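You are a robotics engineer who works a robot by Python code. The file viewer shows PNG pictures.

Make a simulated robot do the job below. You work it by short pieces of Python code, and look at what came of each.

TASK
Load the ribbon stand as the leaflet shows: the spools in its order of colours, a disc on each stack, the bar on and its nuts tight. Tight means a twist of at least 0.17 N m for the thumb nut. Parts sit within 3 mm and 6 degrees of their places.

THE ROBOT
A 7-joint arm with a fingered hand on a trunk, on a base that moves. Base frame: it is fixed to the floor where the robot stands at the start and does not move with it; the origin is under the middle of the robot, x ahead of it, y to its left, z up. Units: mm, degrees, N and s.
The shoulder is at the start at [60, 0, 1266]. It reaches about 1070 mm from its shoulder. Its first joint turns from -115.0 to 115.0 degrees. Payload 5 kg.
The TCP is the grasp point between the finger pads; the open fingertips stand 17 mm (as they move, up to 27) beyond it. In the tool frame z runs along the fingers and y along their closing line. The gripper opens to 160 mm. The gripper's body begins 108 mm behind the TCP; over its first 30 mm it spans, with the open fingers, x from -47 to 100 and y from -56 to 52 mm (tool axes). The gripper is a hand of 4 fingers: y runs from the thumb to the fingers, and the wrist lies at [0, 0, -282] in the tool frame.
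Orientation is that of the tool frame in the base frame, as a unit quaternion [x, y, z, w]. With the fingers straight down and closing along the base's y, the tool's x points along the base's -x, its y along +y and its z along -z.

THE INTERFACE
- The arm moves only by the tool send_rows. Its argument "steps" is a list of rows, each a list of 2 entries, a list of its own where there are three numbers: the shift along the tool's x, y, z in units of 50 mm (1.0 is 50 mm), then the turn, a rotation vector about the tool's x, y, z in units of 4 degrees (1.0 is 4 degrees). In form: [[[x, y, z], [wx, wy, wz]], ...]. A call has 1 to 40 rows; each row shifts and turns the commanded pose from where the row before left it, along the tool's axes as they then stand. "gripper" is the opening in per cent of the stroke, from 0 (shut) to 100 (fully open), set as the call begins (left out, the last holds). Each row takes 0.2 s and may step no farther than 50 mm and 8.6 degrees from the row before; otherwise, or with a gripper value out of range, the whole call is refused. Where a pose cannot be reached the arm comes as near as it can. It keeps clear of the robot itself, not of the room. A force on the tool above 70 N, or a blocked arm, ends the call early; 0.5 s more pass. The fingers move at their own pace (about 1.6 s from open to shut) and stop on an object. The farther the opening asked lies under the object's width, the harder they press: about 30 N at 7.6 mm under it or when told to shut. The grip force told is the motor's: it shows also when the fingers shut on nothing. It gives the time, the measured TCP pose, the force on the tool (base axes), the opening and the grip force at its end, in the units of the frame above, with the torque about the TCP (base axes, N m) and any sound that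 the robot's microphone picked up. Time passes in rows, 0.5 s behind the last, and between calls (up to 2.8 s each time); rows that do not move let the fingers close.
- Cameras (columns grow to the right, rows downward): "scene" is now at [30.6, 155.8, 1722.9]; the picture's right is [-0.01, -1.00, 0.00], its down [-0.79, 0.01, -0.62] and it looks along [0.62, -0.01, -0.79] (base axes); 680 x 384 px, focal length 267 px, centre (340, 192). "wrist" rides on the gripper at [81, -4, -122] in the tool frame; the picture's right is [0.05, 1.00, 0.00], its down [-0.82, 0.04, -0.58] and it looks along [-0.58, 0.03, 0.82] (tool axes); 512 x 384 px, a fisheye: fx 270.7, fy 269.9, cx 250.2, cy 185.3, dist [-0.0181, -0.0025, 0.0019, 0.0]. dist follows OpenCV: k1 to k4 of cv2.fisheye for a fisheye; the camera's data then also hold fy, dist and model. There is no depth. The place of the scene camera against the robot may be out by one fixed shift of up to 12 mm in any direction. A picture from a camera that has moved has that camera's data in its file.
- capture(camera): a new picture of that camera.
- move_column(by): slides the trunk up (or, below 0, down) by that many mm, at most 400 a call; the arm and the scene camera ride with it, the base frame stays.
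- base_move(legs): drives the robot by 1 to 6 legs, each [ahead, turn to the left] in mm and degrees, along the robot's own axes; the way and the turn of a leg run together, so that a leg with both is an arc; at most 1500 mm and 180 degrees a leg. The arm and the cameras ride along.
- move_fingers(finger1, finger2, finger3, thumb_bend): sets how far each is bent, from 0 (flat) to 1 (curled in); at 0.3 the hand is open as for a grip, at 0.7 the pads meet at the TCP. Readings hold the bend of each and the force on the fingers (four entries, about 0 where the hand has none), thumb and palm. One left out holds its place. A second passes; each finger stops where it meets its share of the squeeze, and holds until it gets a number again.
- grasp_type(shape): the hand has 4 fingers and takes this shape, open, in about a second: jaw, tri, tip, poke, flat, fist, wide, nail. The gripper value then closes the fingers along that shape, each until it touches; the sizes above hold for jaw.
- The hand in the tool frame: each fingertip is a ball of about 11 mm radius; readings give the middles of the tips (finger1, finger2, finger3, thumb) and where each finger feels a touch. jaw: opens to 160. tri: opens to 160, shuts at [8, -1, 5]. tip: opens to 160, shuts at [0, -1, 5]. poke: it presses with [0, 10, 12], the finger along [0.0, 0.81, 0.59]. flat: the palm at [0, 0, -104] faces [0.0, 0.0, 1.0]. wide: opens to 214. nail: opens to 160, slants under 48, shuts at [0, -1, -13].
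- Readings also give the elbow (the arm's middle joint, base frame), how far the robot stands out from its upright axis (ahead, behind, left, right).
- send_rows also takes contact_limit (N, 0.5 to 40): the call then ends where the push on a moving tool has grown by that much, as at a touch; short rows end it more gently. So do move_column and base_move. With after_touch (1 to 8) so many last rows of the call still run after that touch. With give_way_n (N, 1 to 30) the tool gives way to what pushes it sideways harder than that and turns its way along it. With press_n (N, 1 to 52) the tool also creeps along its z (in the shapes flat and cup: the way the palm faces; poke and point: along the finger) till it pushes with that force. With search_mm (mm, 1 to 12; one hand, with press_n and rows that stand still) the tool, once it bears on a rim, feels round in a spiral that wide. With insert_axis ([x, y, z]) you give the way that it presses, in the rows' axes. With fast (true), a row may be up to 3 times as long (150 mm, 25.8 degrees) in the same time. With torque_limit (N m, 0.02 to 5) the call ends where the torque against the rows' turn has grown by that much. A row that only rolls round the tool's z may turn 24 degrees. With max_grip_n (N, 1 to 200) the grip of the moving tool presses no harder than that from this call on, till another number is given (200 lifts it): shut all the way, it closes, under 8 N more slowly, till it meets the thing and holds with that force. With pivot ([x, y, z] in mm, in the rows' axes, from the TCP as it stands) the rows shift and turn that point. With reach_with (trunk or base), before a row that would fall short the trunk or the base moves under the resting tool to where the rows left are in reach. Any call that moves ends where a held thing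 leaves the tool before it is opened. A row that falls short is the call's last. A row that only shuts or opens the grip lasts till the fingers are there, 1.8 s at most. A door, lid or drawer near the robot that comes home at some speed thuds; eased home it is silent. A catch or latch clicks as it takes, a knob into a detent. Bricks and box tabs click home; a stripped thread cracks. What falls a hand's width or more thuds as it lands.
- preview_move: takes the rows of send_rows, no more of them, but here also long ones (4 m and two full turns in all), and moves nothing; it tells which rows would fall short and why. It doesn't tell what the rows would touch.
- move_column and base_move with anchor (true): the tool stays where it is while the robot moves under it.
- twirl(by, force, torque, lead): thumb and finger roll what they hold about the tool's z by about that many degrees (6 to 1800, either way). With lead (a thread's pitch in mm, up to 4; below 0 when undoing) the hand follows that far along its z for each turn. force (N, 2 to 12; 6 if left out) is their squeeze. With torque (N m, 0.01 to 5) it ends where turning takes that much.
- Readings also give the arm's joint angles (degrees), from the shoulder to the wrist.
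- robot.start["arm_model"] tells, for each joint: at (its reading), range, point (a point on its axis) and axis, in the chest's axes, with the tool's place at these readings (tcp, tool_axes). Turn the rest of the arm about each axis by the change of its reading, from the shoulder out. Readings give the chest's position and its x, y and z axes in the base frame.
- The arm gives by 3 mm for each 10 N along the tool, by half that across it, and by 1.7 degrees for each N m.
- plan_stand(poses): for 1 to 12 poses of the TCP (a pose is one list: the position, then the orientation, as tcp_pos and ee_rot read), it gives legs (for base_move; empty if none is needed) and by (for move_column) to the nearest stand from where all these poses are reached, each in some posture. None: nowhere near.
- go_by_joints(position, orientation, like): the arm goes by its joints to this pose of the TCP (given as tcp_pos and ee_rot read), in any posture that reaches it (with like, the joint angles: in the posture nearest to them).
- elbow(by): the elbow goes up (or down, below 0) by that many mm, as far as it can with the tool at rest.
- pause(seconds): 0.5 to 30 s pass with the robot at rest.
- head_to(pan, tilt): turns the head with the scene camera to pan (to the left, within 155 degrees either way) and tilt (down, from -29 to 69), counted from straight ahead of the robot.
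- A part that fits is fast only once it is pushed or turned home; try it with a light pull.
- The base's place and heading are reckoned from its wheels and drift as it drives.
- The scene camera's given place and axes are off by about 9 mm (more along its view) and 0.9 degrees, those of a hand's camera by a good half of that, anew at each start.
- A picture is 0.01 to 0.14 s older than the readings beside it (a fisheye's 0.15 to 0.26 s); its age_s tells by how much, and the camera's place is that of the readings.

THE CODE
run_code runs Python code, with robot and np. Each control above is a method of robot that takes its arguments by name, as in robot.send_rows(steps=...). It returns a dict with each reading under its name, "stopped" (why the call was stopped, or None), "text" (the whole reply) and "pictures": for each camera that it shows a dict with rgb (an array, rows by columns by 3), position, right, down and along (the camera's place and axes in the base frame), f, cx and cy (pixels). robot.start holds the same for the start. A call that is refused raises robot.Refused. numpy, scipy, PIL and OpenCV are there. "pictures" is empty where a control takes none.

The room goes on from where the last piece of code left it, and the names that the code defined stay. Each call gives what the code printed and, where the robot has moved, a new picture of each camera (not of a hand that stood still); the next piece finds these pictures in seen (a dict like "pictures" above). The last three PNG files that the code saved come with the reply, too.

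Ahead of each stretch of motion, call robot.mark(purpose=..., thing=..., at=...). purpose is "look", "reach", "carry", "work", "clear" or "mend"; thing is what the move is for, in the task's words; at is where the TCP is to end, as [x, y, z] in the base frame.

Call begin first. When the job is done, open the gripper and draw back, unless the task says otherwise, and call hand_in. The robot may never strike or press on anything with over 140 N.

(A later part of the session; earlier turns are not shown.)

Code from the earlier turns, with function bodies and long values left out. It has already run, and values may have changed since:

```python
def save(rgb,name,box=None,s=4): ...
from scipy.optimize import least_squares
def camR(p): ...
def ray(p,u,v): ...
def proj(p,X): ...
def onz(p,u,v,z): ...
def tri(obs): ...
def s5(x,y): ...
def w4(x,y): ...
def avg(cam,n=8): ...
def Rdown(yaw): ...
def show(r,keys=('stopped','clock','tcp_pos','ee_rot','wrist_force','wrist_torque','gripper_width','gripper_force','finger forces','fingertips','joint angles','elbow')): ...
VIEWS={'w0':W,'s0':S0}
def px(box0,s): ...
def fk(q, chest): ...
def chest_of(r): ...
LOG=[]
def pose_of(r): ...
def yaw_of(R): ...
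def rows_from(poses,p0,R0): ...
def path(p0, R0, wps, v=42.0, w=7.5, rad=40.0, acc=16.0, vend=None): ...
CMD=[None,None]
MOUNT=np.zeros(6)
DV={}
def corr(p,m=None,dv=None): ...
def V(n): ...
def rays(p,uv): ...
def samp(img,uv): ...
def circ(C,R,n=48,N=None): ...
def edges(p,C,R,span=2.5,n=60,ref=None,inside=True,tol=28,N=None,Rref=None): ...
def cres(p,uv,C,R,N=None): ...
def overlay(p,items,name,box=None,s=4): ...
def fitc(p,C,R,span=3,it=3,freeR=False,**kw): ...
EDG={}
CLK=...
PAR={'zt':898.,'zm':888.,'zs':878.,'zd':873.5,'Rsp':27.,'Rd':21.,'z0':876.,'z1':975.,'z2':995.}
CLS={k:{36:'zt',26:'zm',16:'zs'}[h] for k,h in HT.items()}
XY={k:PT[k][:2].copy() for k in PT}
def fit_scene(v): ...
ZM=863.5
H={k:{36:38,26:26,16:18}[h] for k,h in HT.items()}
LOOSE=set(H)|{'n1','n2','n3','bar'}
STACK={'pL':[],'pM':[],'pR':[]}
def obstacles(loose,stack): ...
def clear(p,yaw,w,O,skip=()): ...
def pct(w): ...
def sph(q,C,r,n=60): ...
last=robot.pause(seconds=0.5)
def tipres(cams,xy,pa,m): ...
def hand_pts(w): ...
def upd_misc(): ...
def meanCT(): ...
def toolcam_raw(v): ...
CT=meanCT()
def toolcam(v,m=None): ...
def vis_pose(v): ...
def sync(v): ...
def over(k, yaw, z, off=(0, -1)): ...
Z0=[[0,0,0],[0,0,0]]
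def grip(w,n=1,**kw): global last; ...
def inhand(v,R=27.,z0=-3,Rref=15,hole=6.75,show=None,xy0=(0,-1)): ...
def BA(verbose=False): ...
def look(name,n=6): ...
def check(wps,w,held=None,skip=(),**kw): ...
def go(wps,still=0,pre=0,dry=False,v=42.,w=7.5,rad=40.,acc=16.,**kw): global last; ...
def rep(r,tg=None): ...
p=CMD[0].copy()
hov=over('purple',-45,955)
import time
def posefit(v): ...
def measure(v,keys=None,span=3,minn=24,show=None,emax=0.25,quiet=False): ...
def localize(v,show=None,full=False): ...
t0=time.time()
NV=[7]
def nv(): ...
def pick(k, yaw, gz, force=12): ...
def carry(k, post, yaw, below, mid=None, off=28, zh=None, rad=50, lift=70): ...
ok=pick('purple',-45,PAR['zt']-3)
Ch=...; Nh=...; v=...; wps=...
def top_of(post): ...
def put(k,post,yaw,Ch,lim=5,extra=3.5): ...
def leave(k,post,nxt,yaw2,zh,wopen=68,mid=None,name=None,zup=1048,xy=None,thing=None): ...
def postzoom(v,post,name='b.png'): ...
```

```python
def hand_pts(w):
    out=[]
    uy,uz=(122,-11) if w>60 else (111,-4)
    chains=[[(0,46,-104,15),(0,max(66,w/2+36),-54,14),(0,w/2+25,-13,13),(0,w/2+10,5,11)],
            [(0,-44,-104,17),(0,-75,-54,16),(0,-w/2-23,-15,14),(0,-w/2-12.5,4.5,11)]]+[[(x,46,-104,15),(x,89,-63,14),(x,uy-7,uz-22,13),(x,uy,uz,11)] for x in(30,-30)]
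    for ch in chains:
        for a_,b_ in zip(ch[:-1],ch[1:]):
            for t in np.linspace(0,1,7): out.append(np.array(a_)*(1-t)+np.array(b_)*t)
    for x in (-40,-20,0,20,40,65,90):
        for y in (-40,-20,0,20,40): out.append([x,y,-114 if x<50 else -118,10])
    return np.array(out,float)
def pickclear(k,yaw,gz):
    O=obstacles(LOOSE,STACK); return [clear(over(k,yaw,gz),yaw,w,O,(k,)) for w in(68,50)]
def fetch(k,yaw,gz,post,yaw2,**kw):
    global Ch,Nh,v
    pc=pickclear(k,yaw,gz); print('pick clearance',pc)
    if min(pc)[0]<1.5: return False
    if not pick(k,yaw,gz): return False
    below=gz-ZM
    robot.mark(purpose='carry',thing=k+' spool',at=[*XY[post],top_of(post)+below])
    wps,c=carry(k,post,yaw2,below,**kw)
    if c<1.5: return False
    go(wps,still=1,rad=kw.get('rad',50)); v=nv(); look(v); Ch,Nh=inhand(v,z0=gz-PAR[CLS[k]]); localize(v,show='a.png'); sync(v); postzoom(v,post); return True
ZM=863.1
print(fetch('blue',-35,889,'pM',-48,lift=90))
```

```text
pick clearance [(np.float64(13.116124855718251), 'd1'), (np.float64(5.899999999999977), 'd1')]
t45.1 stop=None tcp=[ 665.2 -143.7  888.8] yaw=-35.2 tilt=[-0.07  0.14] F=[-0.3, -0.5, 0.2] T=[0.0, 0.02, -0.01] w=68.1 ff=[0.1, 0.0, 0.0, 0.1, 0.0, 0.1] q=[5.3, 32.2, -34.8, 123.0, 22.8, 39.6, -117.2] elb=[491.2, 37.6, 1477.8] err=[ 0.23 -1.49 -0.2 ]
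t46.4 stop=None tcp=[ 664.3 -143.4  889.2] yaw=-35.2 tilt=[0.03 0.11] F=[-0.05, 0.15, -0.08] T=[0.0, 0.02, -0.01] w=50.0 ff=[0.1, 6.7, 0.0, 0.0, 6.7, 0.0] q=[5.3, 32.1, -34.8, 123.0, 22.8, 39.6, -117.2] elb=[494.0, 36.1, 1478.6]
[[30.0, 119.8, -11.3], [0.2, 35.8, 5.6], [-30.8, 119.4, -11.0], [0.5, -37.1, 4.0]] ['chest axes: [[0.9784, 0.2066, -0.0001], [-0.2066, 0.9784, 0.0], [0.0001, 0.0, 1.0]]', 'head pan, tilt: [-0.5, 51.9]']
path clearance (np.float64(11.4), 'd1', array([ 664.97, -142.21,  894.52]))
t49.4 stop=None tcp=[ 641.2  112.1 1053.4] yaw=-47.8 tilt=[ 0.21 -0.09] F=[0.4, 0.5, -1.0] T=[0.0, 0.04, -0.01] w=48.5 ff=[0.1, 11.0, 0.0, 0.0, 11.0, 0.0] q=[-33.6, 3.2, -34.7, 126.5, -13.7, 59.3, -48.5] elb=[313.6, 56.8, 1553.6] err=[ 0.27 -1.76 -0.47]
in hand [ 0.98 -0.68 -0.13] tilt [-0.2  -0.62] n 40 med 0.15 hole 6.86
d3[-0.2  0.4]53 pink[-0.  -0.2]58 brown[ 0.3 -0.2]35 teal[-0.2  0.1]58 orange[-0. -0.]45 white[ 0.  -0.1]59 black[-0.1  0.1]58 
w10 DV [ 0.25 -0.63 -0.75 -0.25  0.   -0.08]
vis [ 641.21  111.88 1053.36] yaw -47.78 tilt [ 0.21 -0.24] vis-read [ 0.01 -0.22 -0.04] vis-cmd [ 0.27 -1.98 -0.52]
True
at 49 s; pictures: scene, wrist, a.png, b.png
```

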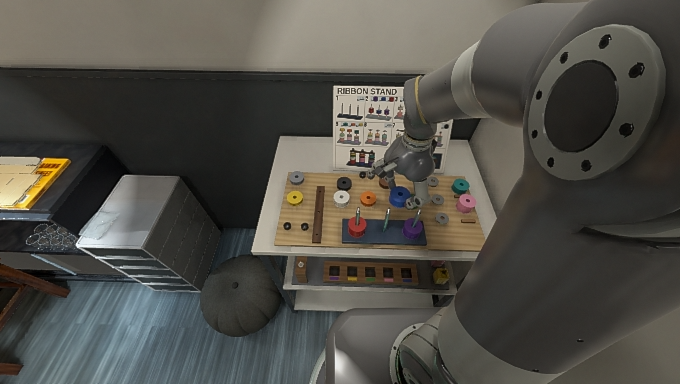

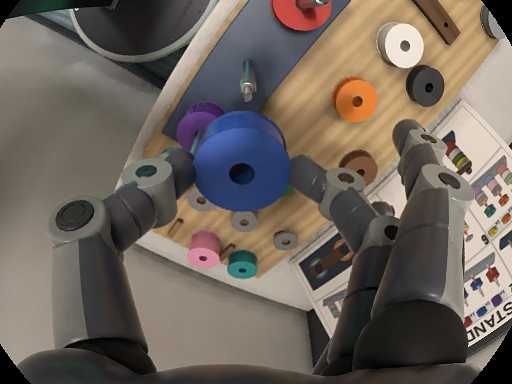

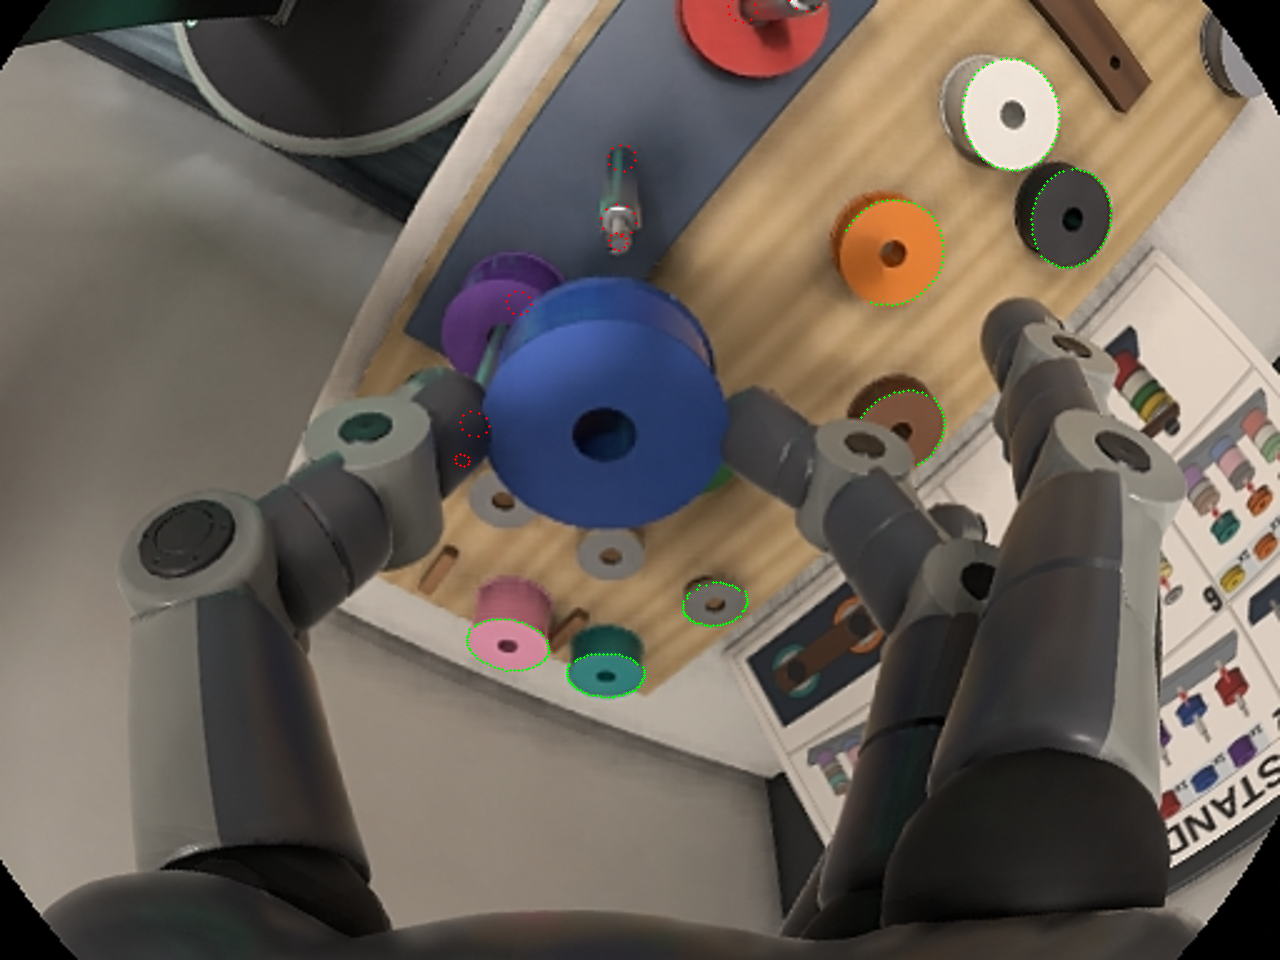

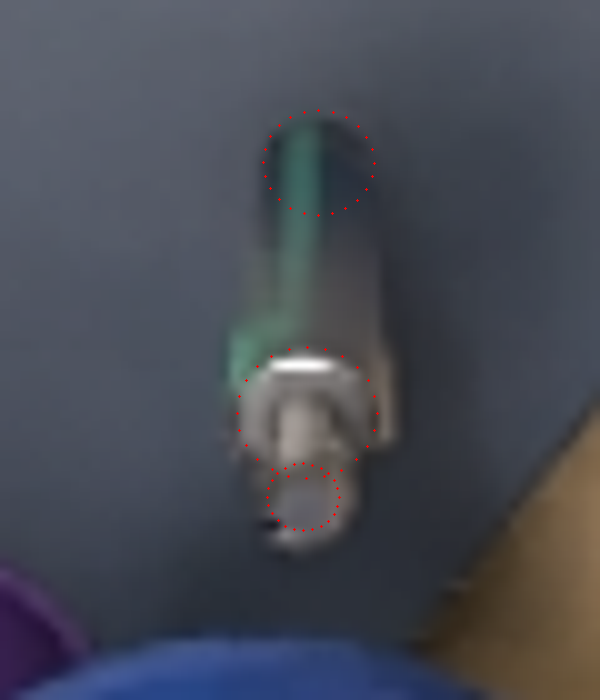

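```python
def clickpost(v,post,pts):
    c=proj(V(v),np.r_[XY[post],PAR['z1']])[0]; f_=px((int(c[0])-30,int(c[1])-40),10)
    for l,uv in pts.items(): CLK[v,post,l]=f_(*uv)
clickpost('w10','pM',{0:(318,168),1:(306,418),2:(303,505)}); clickpost('w8','pR',{0:(330,176),1:(313,413),2:(306,492)})
posefit(v); sync(v)
if put('blue','pM',-48,Ch):
    leave('blue','pM','pink',-28,955)
```

```text
vis [ 641.03  112.1  1053.11] yaw -47.80 tilt [ 0.28 -0.27] vis-read [-0.17 -0.   -0.29] vis-cmd [-0.18  0.22 -0.25]
t50.6 stop=None tcp=[ 621.5  135.8 1034.9] yaw=-48.4 tilt=[-0.01  0.26] F=[0.8, -0.2, -0.1] T=[0.0, -0.04, 0.01] w=48.5 ff=[0.0, 11.0, 0.0, 0.0, 11.0, 0.0] q=[-35.4, 3.3, -32.6, 129.6, -12.0, 55.5, -43.5] elb=[313.5, 61.8, 1552.4] err=[-1.11  2.08  0.05]
t52.4 stop=stopped in row 7: the force on the tool changed by as much a tcp=[ 622.2  135.7 1010.9] yaw=-48.4 tilt=[-0.01  0.26] F=[-0.4, 0.0, -0.1] T=[-0.02, -0.02, -0.01] w=49.2 ff=[0.0, 12.0, 0.0, 0.0, 11.9, 0.1] q=[-39.6, 6.6, -37.6, 131.0, -7.3, 51.2, -45.5] elb=[325.8, 77.5, 1547.4] err=[ -0.41   1.98 111.3 ]
seat expected 903.1 reached 1010.8 stopped True
at 52 s; pictures: scene, wrist
```

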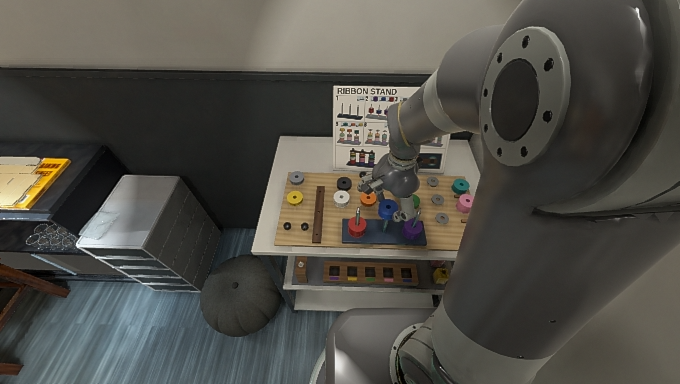

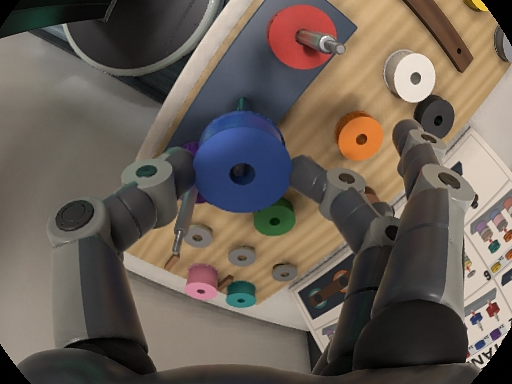

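```python
v=nv(); look(v,8); Ch,Nh=inhand(v,z0=0); localize(v,show='a.png'); pv,Rv=vis_pose(v); print(pv,pv-np.array(last['tcp_pos']))
print('spool centre - post',(pv+Rv.apply(Ch))[:2]-XY['pM'],'foot',(pv+Rv.apply(Ch+26*Nh))-np.r_[XY['pM'],PAR['z1']])
overlay(V(v),[(proj(V(v),circ(np.r_[XY['pM'],PAR[z]],r_,24)),(255,0,0)) for z,r_ in(('z0',6),('z2',2.3))],'b.png',(190,85,300,220),8)
```

```text
in hand [ 1.52 -0.43 -1.12] tilt [-1.64 -1.72] n 47 med 0.15 hole 6.88
green[-0.2  0.1]53 pink[ 0.2 -0.3]54 d1[0. 0.]47 teal[-0.1  0.3]59 orange[-0.   0.1]50 white[ 0.  -0.1]60 d2[ 0.1 -0.1]58 black[0.1 0.1]42 
w11 DV [ 0.06 -0.08  0.34  0.03 -0.06 -0.04]
[ 622.93  136.27 1011.4 ] [0.73 0.57 0.5 ]
spool centre - post [0.14 3.11] foot [0.07 2.19 1.68]
at 52 s; pictures: a.png, b.png
```

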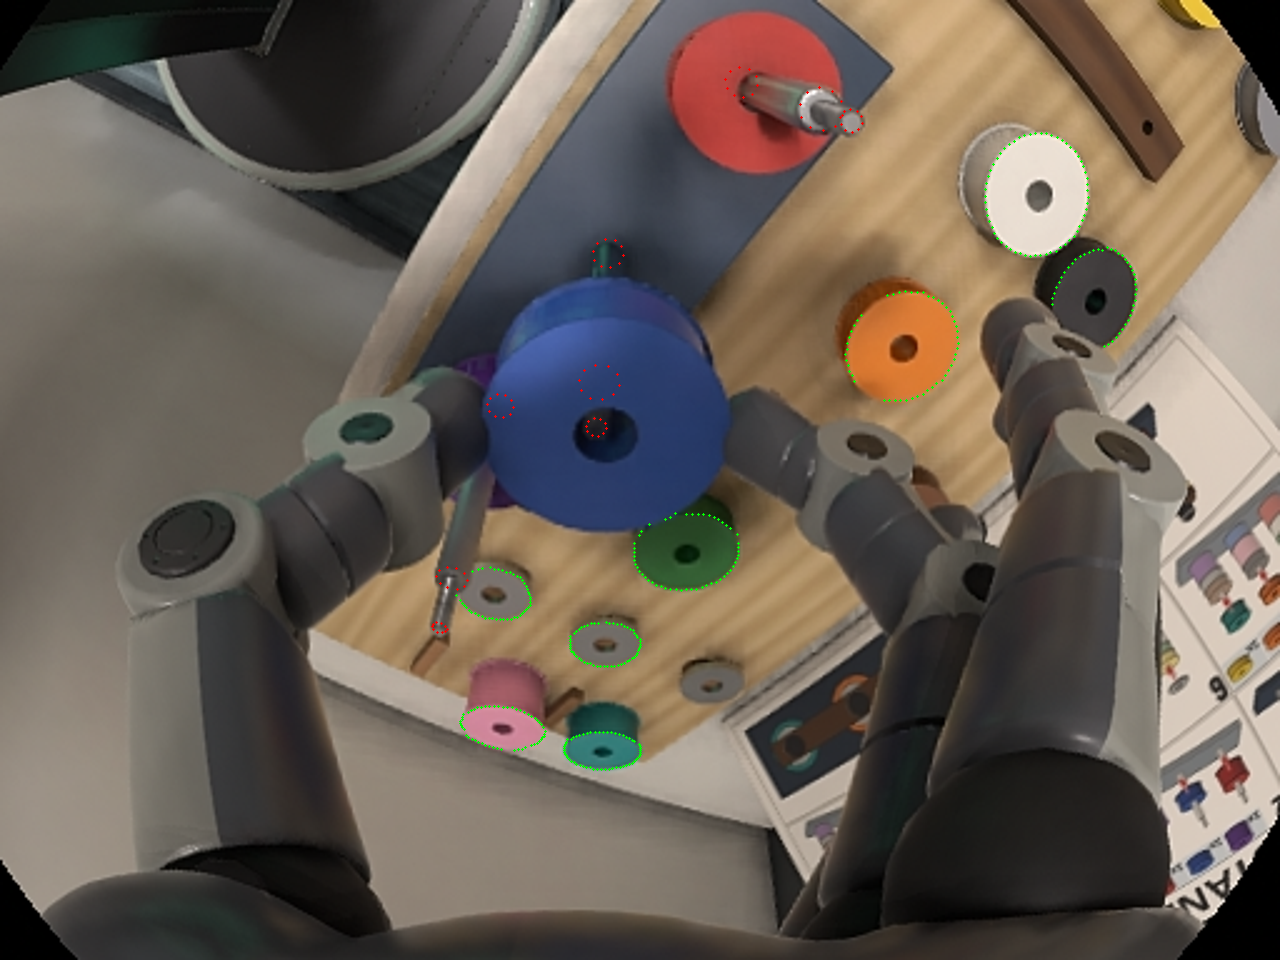

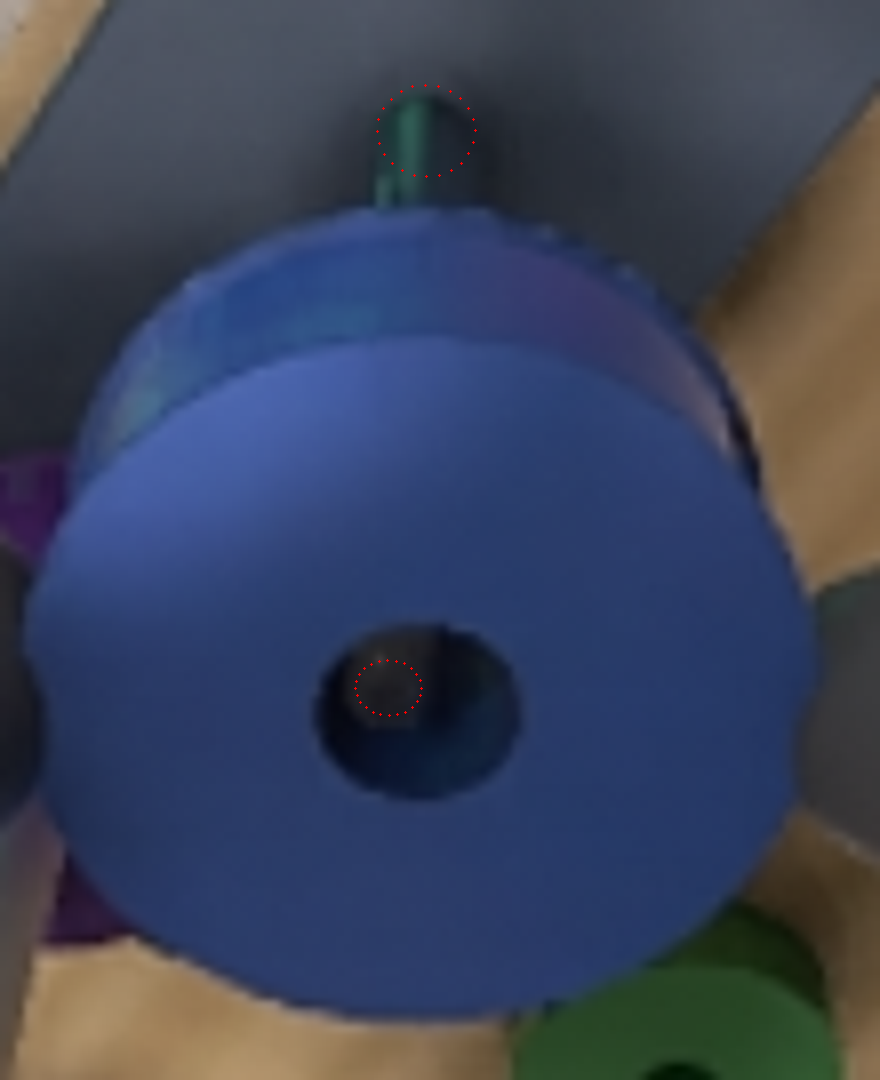

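```python
robot.mark(purpose='mend',thing='blue spool',at=[*XY['pM'],903])
CMD[0]=pv.copy(); CMD[1]=Rv
t=pv+[-0.1,-2.5,0.7]
go([(t,Rv)],v=3,acc=3)
robot.mark(purpose='carry',thing='blue spool',at=[*XY['pM'],903])
z_above=CMD[0][2]; zr=last['tcp_pos'][2]
go([(np.r_[t[:2],899],Rv)],v=5,acc=5,contact_limit=5); z=z_above+last['tcp_pos'][2]-zr; CMD[0][2]=z; print(z)
v=nv(); look(v,6); Ch,Nh=inhand(v,z0=0)
```

```text
t53.1 stop=None tcp=[ 621.1  133.7 1013.1] yaw=-48.4 tilt=[-0.01  0.26] F=[-0.3, 0.6, -0.2] T=[-0.02, -0.02, -0.01] w=49.2 ff=[0.0, 11.9, 0.0, 0.0, 11.9, 0.0] q=[-39.4, 6.3, -37.7, 131.1, -7.5, 51.2, -45.7] elb=[324.0, 76.6, 1546.4] err=[-1.73 -0.07  1.  ]
t58.4 stop=stopped in row 24: the force on the tool changed by as much  tcp=[623.2 133.4 903.7] yaw=-48.4 tilt=[0.14 0.31] F=[0.1, -1.0, -0.1] T=[0.04, -0.05, -0.01] w=49.9 ff=[0.0, 11.9, 0.0, 0.0, 11.8, 0.1] q=[-29.4, 21.4, -28.6, 134.5, 14.2, 32.7, -55.6] elb=[405.6, 133.1, 1514.7] err=[ 0.37 -0.37  4.7 ]
902.7041417177248
in hand [ 1.36 -0.82 -1.37] tilt [-1.07 -1.47] n 48 med 0.12 hole 6.87
at 58 s; pictures: scene, wrist
```

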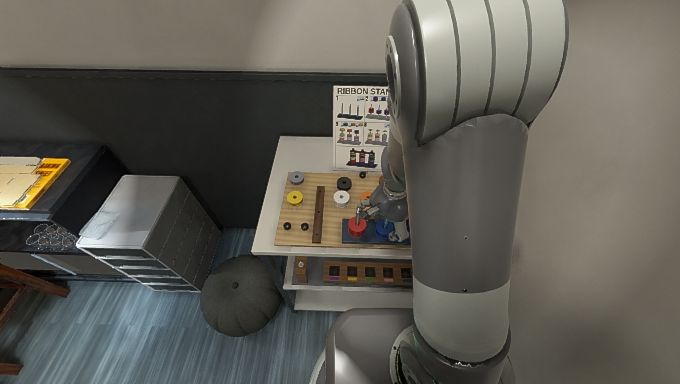

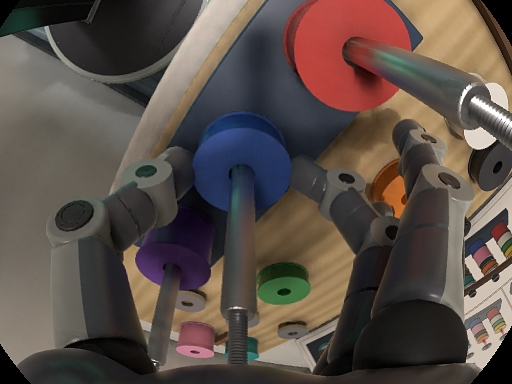

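```python
CMD[1]=Rdown(-48.2)
leave('blue','pM','pink',-28,955)
```

```text
path clearance (np.float64(6.3), 'pM', array([622.83, 133.77, 908.28]))
t59.9 stop=None tcp=[623.3 133.4 903.6] yaw=-48.4 tilt=[-0.01  0.26] F=[0.14, 0.05, 0.37] T=[0.0, -0.02, 0.01] w=67.8 ff=[0.1, 0.0, 0.0, 0.1, 0.0, 0.1] q=[-29.5, 21.5, -28.6, 134.5, 14.1, 32.7, -55.5] elb=[405.6, 133.1, 1514.7]
[[30.4, 120.5, -10.7], [0.2, 44.4, 6.4], [-30.5, 124.2, -13.7], [-0.2, -45.5, 3.0]] ['chest axes: [[0.9784, 0.2066, -0.0001], [-0.2066, 0.9784, -0.0001], [0.0, 0.0001, 1.0]]', 'head pan, tilt: [-0.5, 51.9]']
t63.4 stop=None tcp=[ 777.  -125.2  957.7] yaw=-28.1 tilt=[-0.19  0.17] F=[-0.4, -0.5, -0.3] T=[0.02, 0.02, 0.0] w=67.8 ff=[0.0, 0.1, 0.0, 0.0, 0.0, 0.1] q=[2.6, 35.0, -34.3, 103.0, 9.3, 58.5, -114.1] elb=[509.3, 53.5, 1465.9] err=[-0.87 -0.73  2.7 ]
green[0.1 0. ]52 d3[ 0. -0.]58 pink[ 0. -0.]27 brown[-0.   0.1]38 teal[-0.   0.1]42 d2[-0.1 -0.1]48 
w13 DV [-0.42  1.18  0.92 -0.16 -0.19 -0.12]
vis [ 777.82 -124.47  958.82] yaw -28.19 tilt [-0.07  0.03] vis-read [0.82 0.73 1.12] vis-cmd [-0.05  0.    3.82]
at 63 s; pictures: scene, wrist, a.png
```

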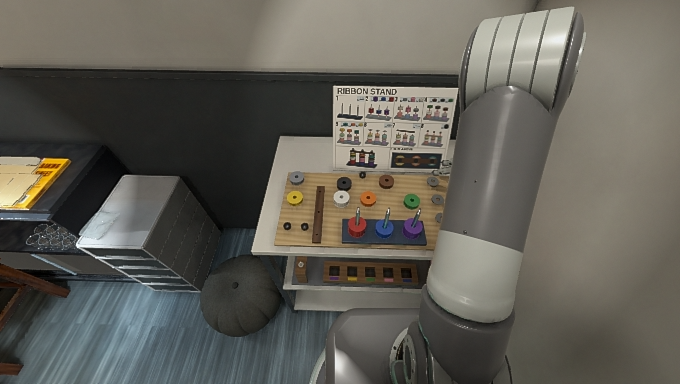

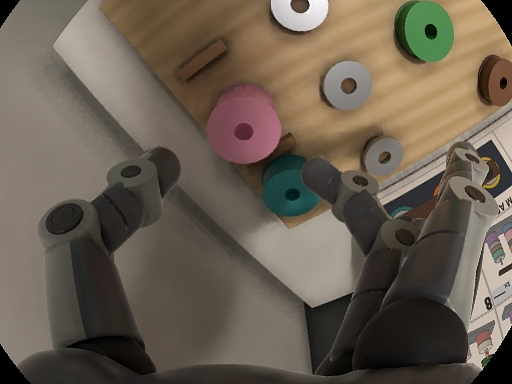

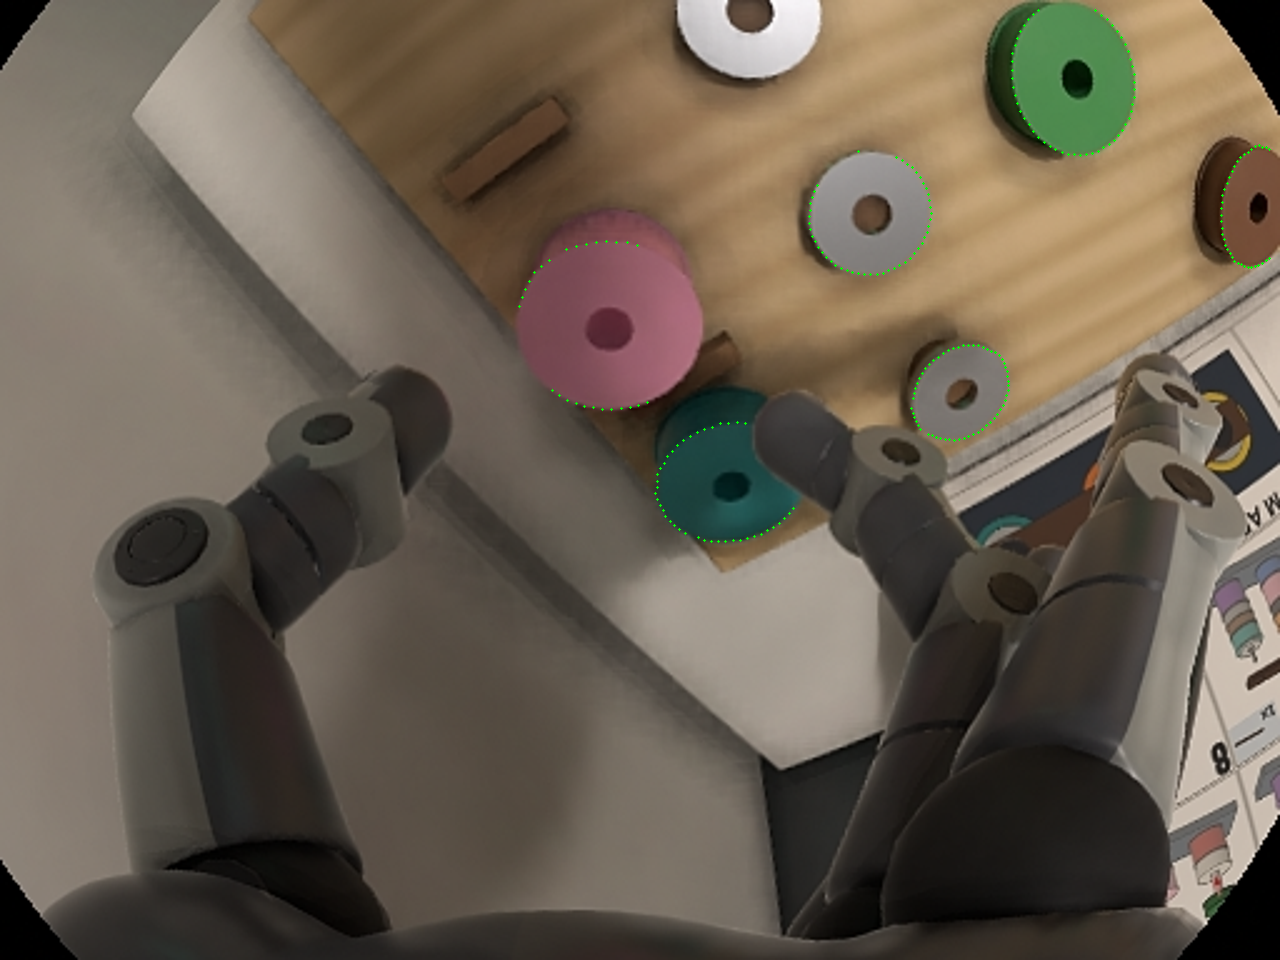

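```python
def carry(k,post,yaw,below,mid=None,zh=None,rad=50,lift=70,gap=8):
    LOOSE.discard(k); p=CMD[0].copy(); y0=yaw_of(CMD[1]); ze=PAR['z2']+below+gap; zh=zh or ze+28
    tgt=over(post,yaw,ze,(0.3,-0.7))
    dist=np.linalg.norm(tgt[:2]-p[:2]); fr=min(0.4,50/dist)
    wps=[(p+[0,0,lift],y0)]+(mid or [(np.r_[p[:2]*(1-fr)+tgt[:2]*fr,zh],y0+(yaw-y0)*0.4)])+[(np.r_[tgt[:2],zh],yaw),(tgt,yaw)]
    c=check(wps,54,held=(27,below),rad=rad)
    return wps,c
def put(k,post,yaw,Ch,lim=5,extra=3.5,h=None):
    h=h or H[k]; z_above=CMD[0][2]; zr=last['tcp_pos'][2]; seat=top_of(post)+h+Ch[2]
    t=over(post,yaw,z_above-4,Ch[:2]); print('correction',(t-CMD[0])[:2])
    go([(t,yaw),(np.r_[t[:2],seat-extra],yaw)],v=5,acc=5,rad=2,contact_limit=lim)
    z=z_above+last['tcp_pos'][2]-zr; CMD[0][2]=z; CMD[0][:2]=t[:2]; CMD[1]=Rdown(yaw)
    print('seat expected',round(seat,1),'reached',round(z,1),'stopped',bool(last['stopped']))
    return abs(z-seat)<3
def nlm(v): return sum(1 for k in EDG if k[0]==v)
def held_ok(v): return nlm(v)>=3 and np.abs(np.degrees(Nh[:2])).max()<3 and np.abs(Ch[:2]).max()<4
if fetch('pink',-28,PAR['zt']-3,'pM',-48) and held_ok(v) and put('pink','pM',-48,Ch):
    leave('pink','pM','white',-30,945)
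```

```text
pick clearance [(np.float64(22.109838324918883), 'd3'), (np.float64(15.119870674913365), 'd3')]
t64.9 stop=None tcp=[ 776.7 -124.1  895.2] yaw=-28.1 tilt=[-0.11  0.03] F=[-0.3, 0.2, 0.5] T=[-0.02, 0.0, 0.0] w=67.8 ff=[0.1, 0.1, 0.1, 0.0, 0.0, 0.0] q=[4.8, 40.7, -31.1, 104.1, 15.9, 50.9, -114.8] elb=[538.0, 48.7, 1440.7] err=[-1.17  0.37 -3.01]
t66.2 stop=None tcp=[ 776.6 -124.4  895.3] yaw=-28.2 tilt=[-0.11  0.03] F=[0.17, -0.17, 0.2] T=[0.01, -0.04, -0.04] w=50.2 ff=[0.0, 8.1, 0.0, 0.0, 8.0, 0.0] q=[4.8, 40.7, -31.1, 104.1, 15.9, 50.9, -114.8] elb=[538.7, 47.2, 1441.4]
[[29.5, 120.5, -11.4], [-0.3, 35.2, 5.6], [-30.3, 116.6, -8.2], [0.1, -37.1, 3.6]] ['chest axes: [[0.9784, 0.2066, -0.0001], [-0.2066, 0.9784, 0.0], [0.0001, 0.0, 1.0]]', 'head pan, tilt: [-0.5, 51.9]']
path clearance (np.float64(8.0), 'held-pM', array([ 622.18,  134.24, 1049.08]))
t69.6 stop=None tcp=[ 620.6  133.7 1045.5] yaw=-47.9 tilt=[-0.21  0.09] F=[0.2, -0.3, -1.1] T=[-0.03, 0.03, -0.01] w=49.3 ff=[0.0, 10.3, 0.0, 0.1, 10.4, 0.0] q=[-35.3, 2.1, -32.4, 129.0, -13.7, 57.8, -44.0] elb=[306.1, 55.6, 1552.5] err=[-1.58 -0.54 -3.58]
in hand [ 0.2  -0.59 -6.4 ] tilt [-0.07 -0.23] n 55 med 0.1 hole 6.88
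d1[-0.4  0.5]44 teal[-0.2  0.2]59 orange[0.1 0. ]45 white[-0.  -0.1]60 d2[ 0.1 -0.1]56 black[0.  0.1]46 grey[-0.  -0.2]41 
w14 DV [ 0.03  1.19  1.44 -0.22 -0.01  0.02]
vis [ 621.58  134.64 1047.24] yaw -47.82 tilt [-0.34  0.06] vis-read [0.98 0.94 1.74] vis-cmd [-0.6   0.4  -1.85]
correction [ 0.44 -0.39]
t75.1 stop=stopped in row 25: the force on the tool changed by as much  tcp=[621.3 132.8 936.1] yaw=-47.9 tilt=[0.29 0.37] F=[0.6, -0.1, 1.9] T=[0.02, -0.01, 0.02] w=49.3 ff=[0.0, 11.2, 0.0, 0.0, 11.4, 0.0] q=[-32.8, 16.7, -31.9, 134.2, 7.2, 37.5, -52.1] elb=[377.4, 119.5, 1528.3] err=[-0.72 -1.45  4.78]
seat expected 934.8 reached 937.8 stopped True
at 75 s; pictures: scene, wrist, a.png, b.png
```

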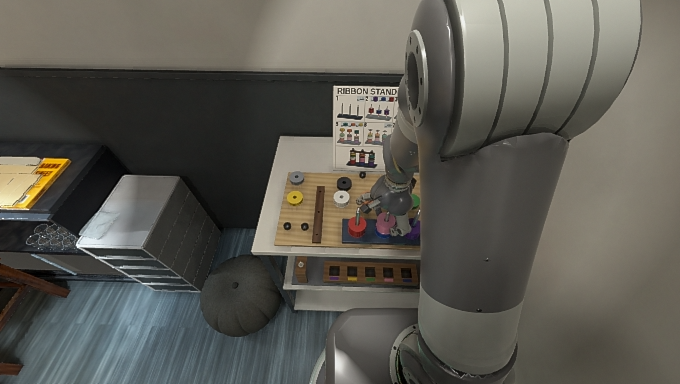

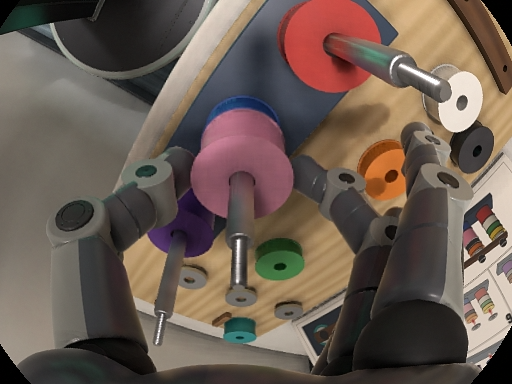

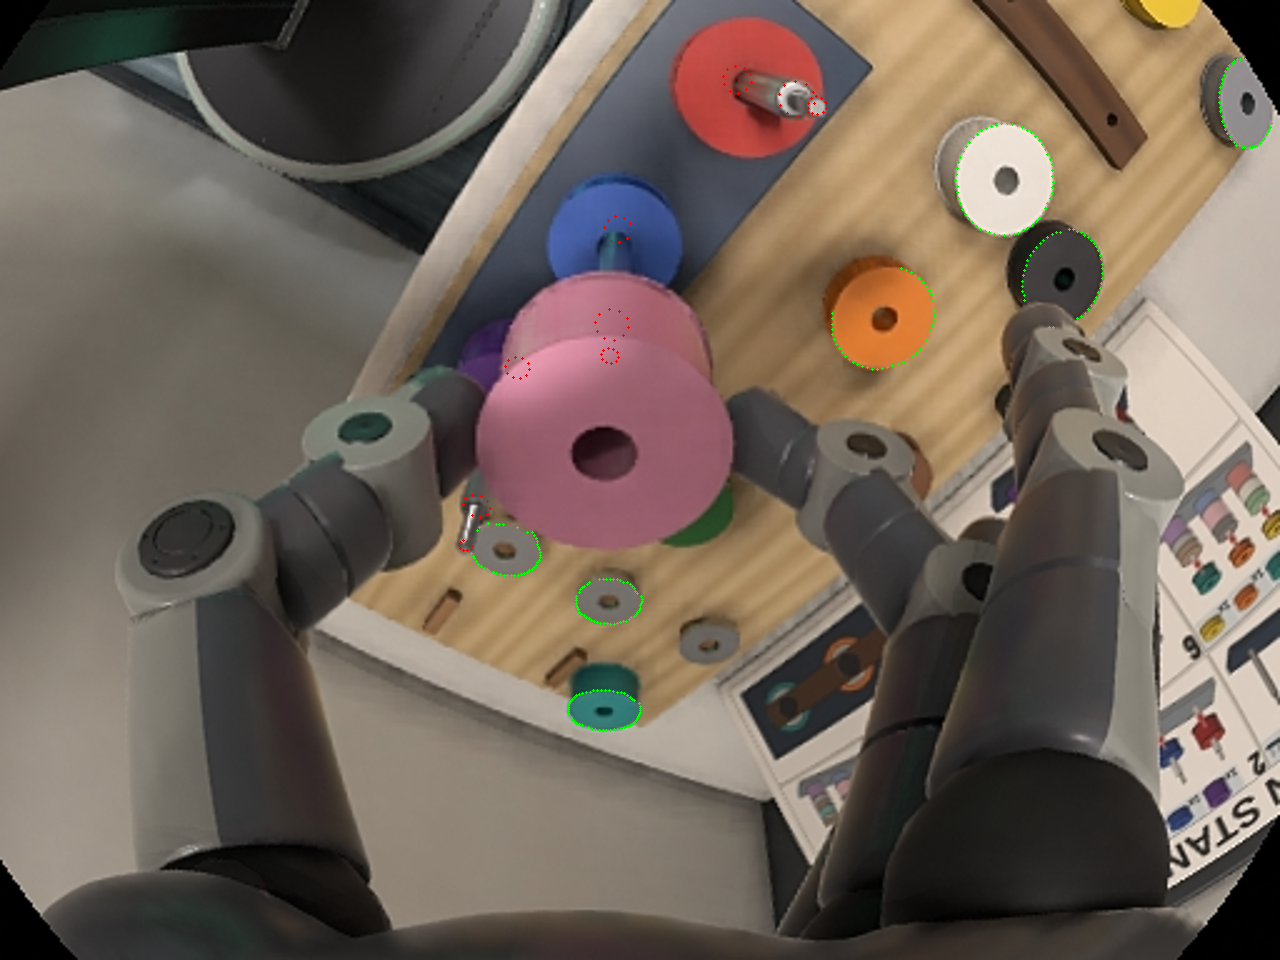

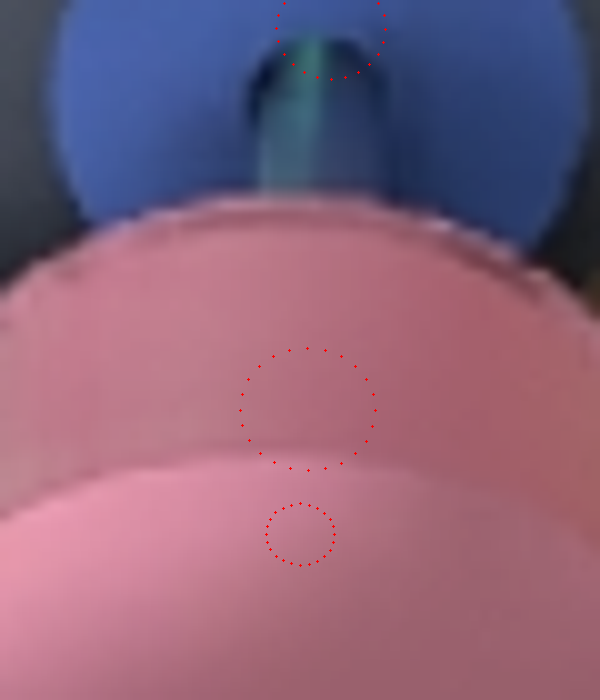

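```python
def fit3(p,C,R=27.,Rref=17,span=4):
    C=np.array(C,float)
    for sp in(span,2,1.5):
        uv=edges(p,C,R,span=sp,n=90,Rref=Rref)
        if len(uv)<15: return None,0,9
        s=least_squares(lambda x:cres(p,uv,x,R),C,loss='cauchy',f_scale=0.3); C=s.x
    e=np.abs(cres(p,uv,C,R)); return C,(e<0.6).sum(),round(np.median(e),2)
v=nv(); look(v,8); Ch,Nh=inhand(v,z0=-6); localize(v); pv,Rv=vis_pose(v); print(pv,'pink top',pv+Rv.apply(Ch))
for vv in (v,'w14','w11'):
    for k,p_,z in(('red','pL',915),('purple','pR',915),('blue','pM',903)):
        print(vv,k,fit3(V(vv),np.r_[XY[p_],z]))
it=[(proj(V('w4'),circ(np.r_[XY['purple'],z],27,40)),c_) for z,c_ in((861,(0,255,0)),(863,(255,255,0)))]
overlay(V('w4'),it,'a.png',(320,15,400,120),10)
save(VIEWS[v]['rgb'],'b.png',(180,80,310,200),8)
```

```text
in hand [ 0.31 -0.49 -6.82] tilt [-0.39 -0.41] n 45 med 0.1 hole 6.84
green[-0.1  0. ]53 d3[0.3 0.1]48 d1[-0.1 -0. ]41 teal[0.2 0.2]55 orange[-0.   0.1]29 white[ 0.  -0.1]53 d2[-0.2 -0.1]52 black[-0.   0.1]58 
w15 DV [ 1.06  0.72 -0.16 -0.02  0.12 -0.08]
[622.77 133.6  936.66] pink top [622.18 133.47 943.47]
w15 red (array([607.44, 216.54, 917.38]), np.int64(58), np.float64(0.09))
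w15 purple (array([632.44,  54.06, 921.4 ]), np.int64(27), np.float64(0.15))
w15 blue (array([622.03, 133.01, 904.34]), np.int64(24), np.float64(0.19))
w14 red (array([607.17, 216.36, 918.  ]), np.int64(81), np.float64(0.09))
w14 purple (None, 0, 9)
w14 blue (array([620.87, 133.35, 905.08]), np.int64(24), np.float64(0.18))
w11 red (array([607.39, 216.43, 917.25]), np.int64(73), np.float64(0.09))
w11 purple (None, 0, 9)
w11 blue (None, 0, 9)
at 75 s; pictures: a.png, b.png
```

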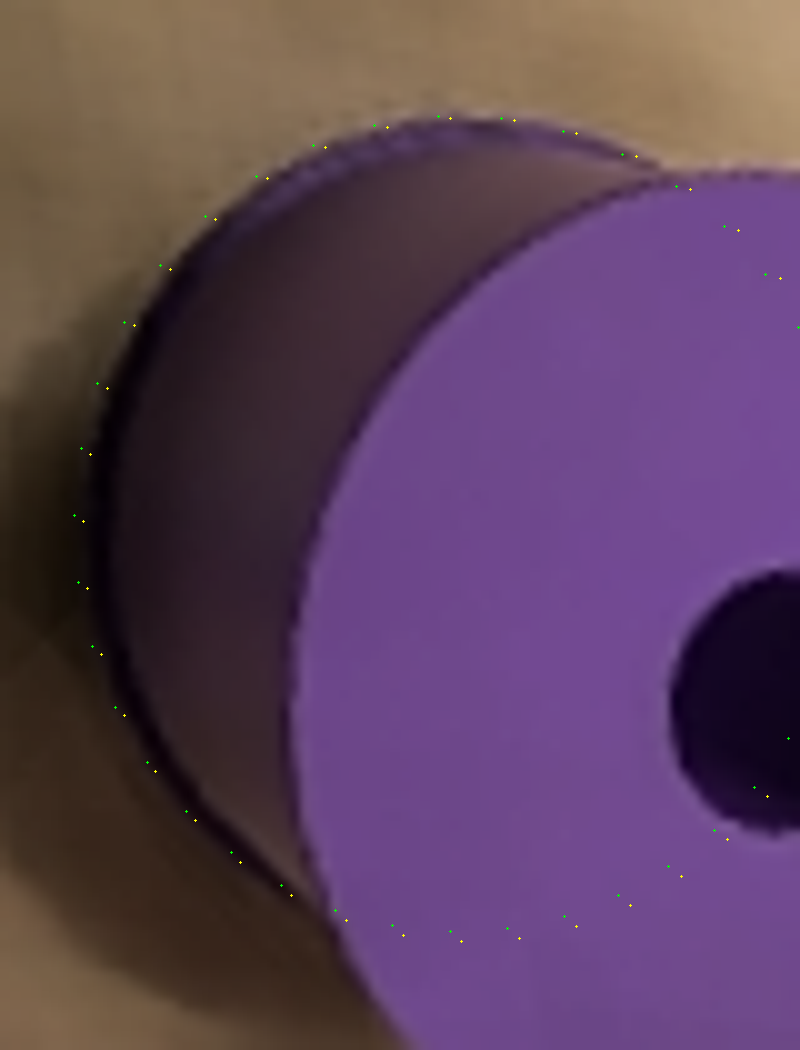

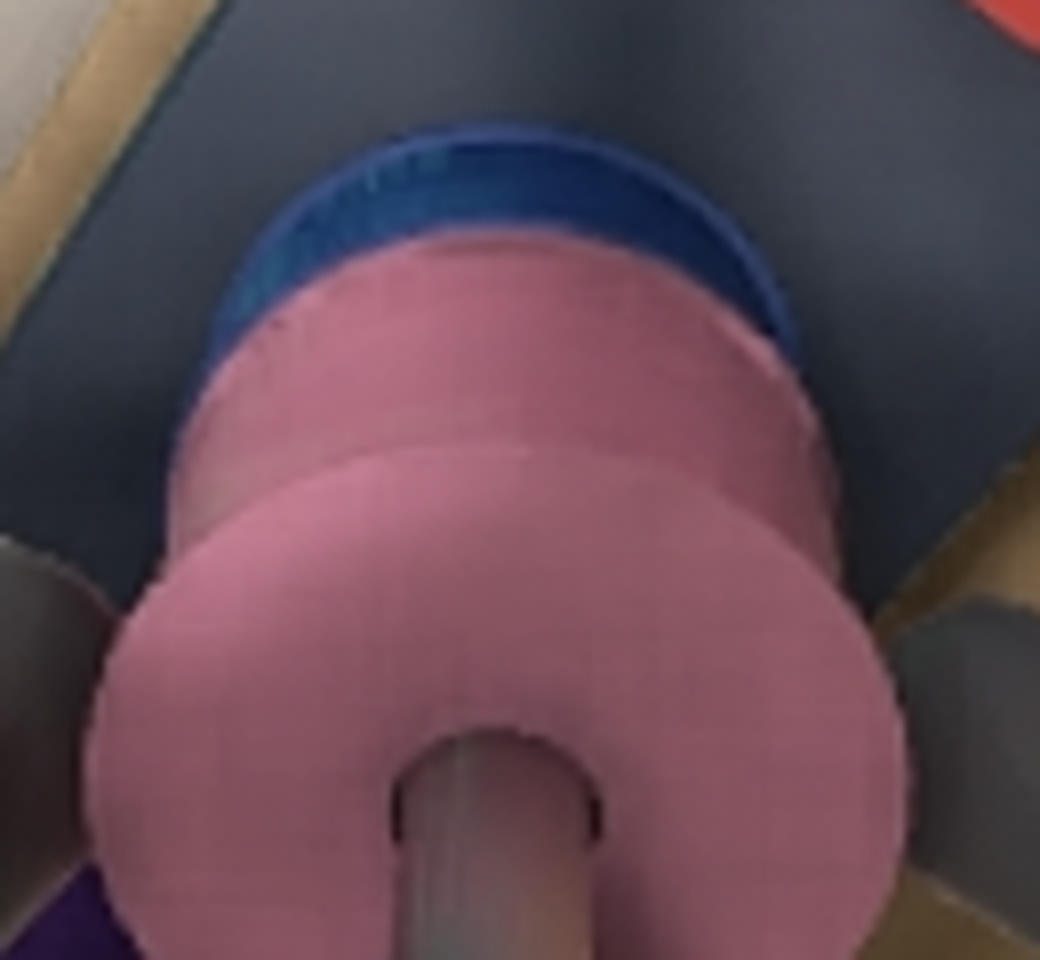

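```python
ZB=879.2
def top_of(post): return ZB+sum(H[j] for j in STACK[post])
CMD[0]=pv.copy()
leave('pink','pM','white',-30,940)
```

```text
path clearance (np.float64(19.8), 'pM', array([ 649.34,  177.13, 1041.02]))
t76.6 stop=None tcp=[621.2 132.9 935.7] yaw=-47.9 tilt=[0.29 0.37] F=[0.18, -0.18, 0.83] T=[0.0, -0.06, 0.01] w=67.4 ff=[0.0, 0.0, 0.0, 0.0, 0.0, 0.0] q=[-32.8, 16.7, -31.8, 134.2, 7.2, 37.5, -52.1] elb=[378.3, 119.9, 1528.4]
[[30.4, 124.5, -14.6], [0.0, 43.7, 6.2], [-30.2, 122.7, -13.6], [0.2, -45.6, 4.8]] ['chest axes: [[0.9784, 0.2066, -0.0001], [-0.2066, 0.9784, -0.0001], [0.0, 0.0001, 1.0]]', 'head pan, tilt: [-0.5, 51.9]']
t79.6 stop=None tcp=[715.8 288.2 940.1] yaw=-30.3 tilt=[-0.05  0.25] F=[-0.8, -0.1, -0.3] T=[0.03, 0.02, 0.03] w=67.6 ff=[0.1, 0.0, 0.0, 0.0, 0.1, 0.1] q=[-36.1, 31.6, -23.4, 107.7, 4.1, 51.3, -58.4] elb=[428.7, 196.1, 1477.7] err=[-1.51 -0.33  0.1 ]
brown[-0.1 -0.1]58 d1[-0.2 -0.2]47 white[ 0.1 -0. ]47 black[-0.1  0.1]44 grey[-0.1  0. ]53 yellow[-0. -0.]42 
w16 DV [ 0.05  1.63 -0.01 -0.15  0.03 -0.08]
vis [716.51 289.6  940.52] yaw -30.12 tilt [-0.05  0.11] vis-read [0.71 1.4  0.42] vis-cmd [-0.81  1.07  0.52]
at 80 s; pictures: scene, wrist, a.png
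```

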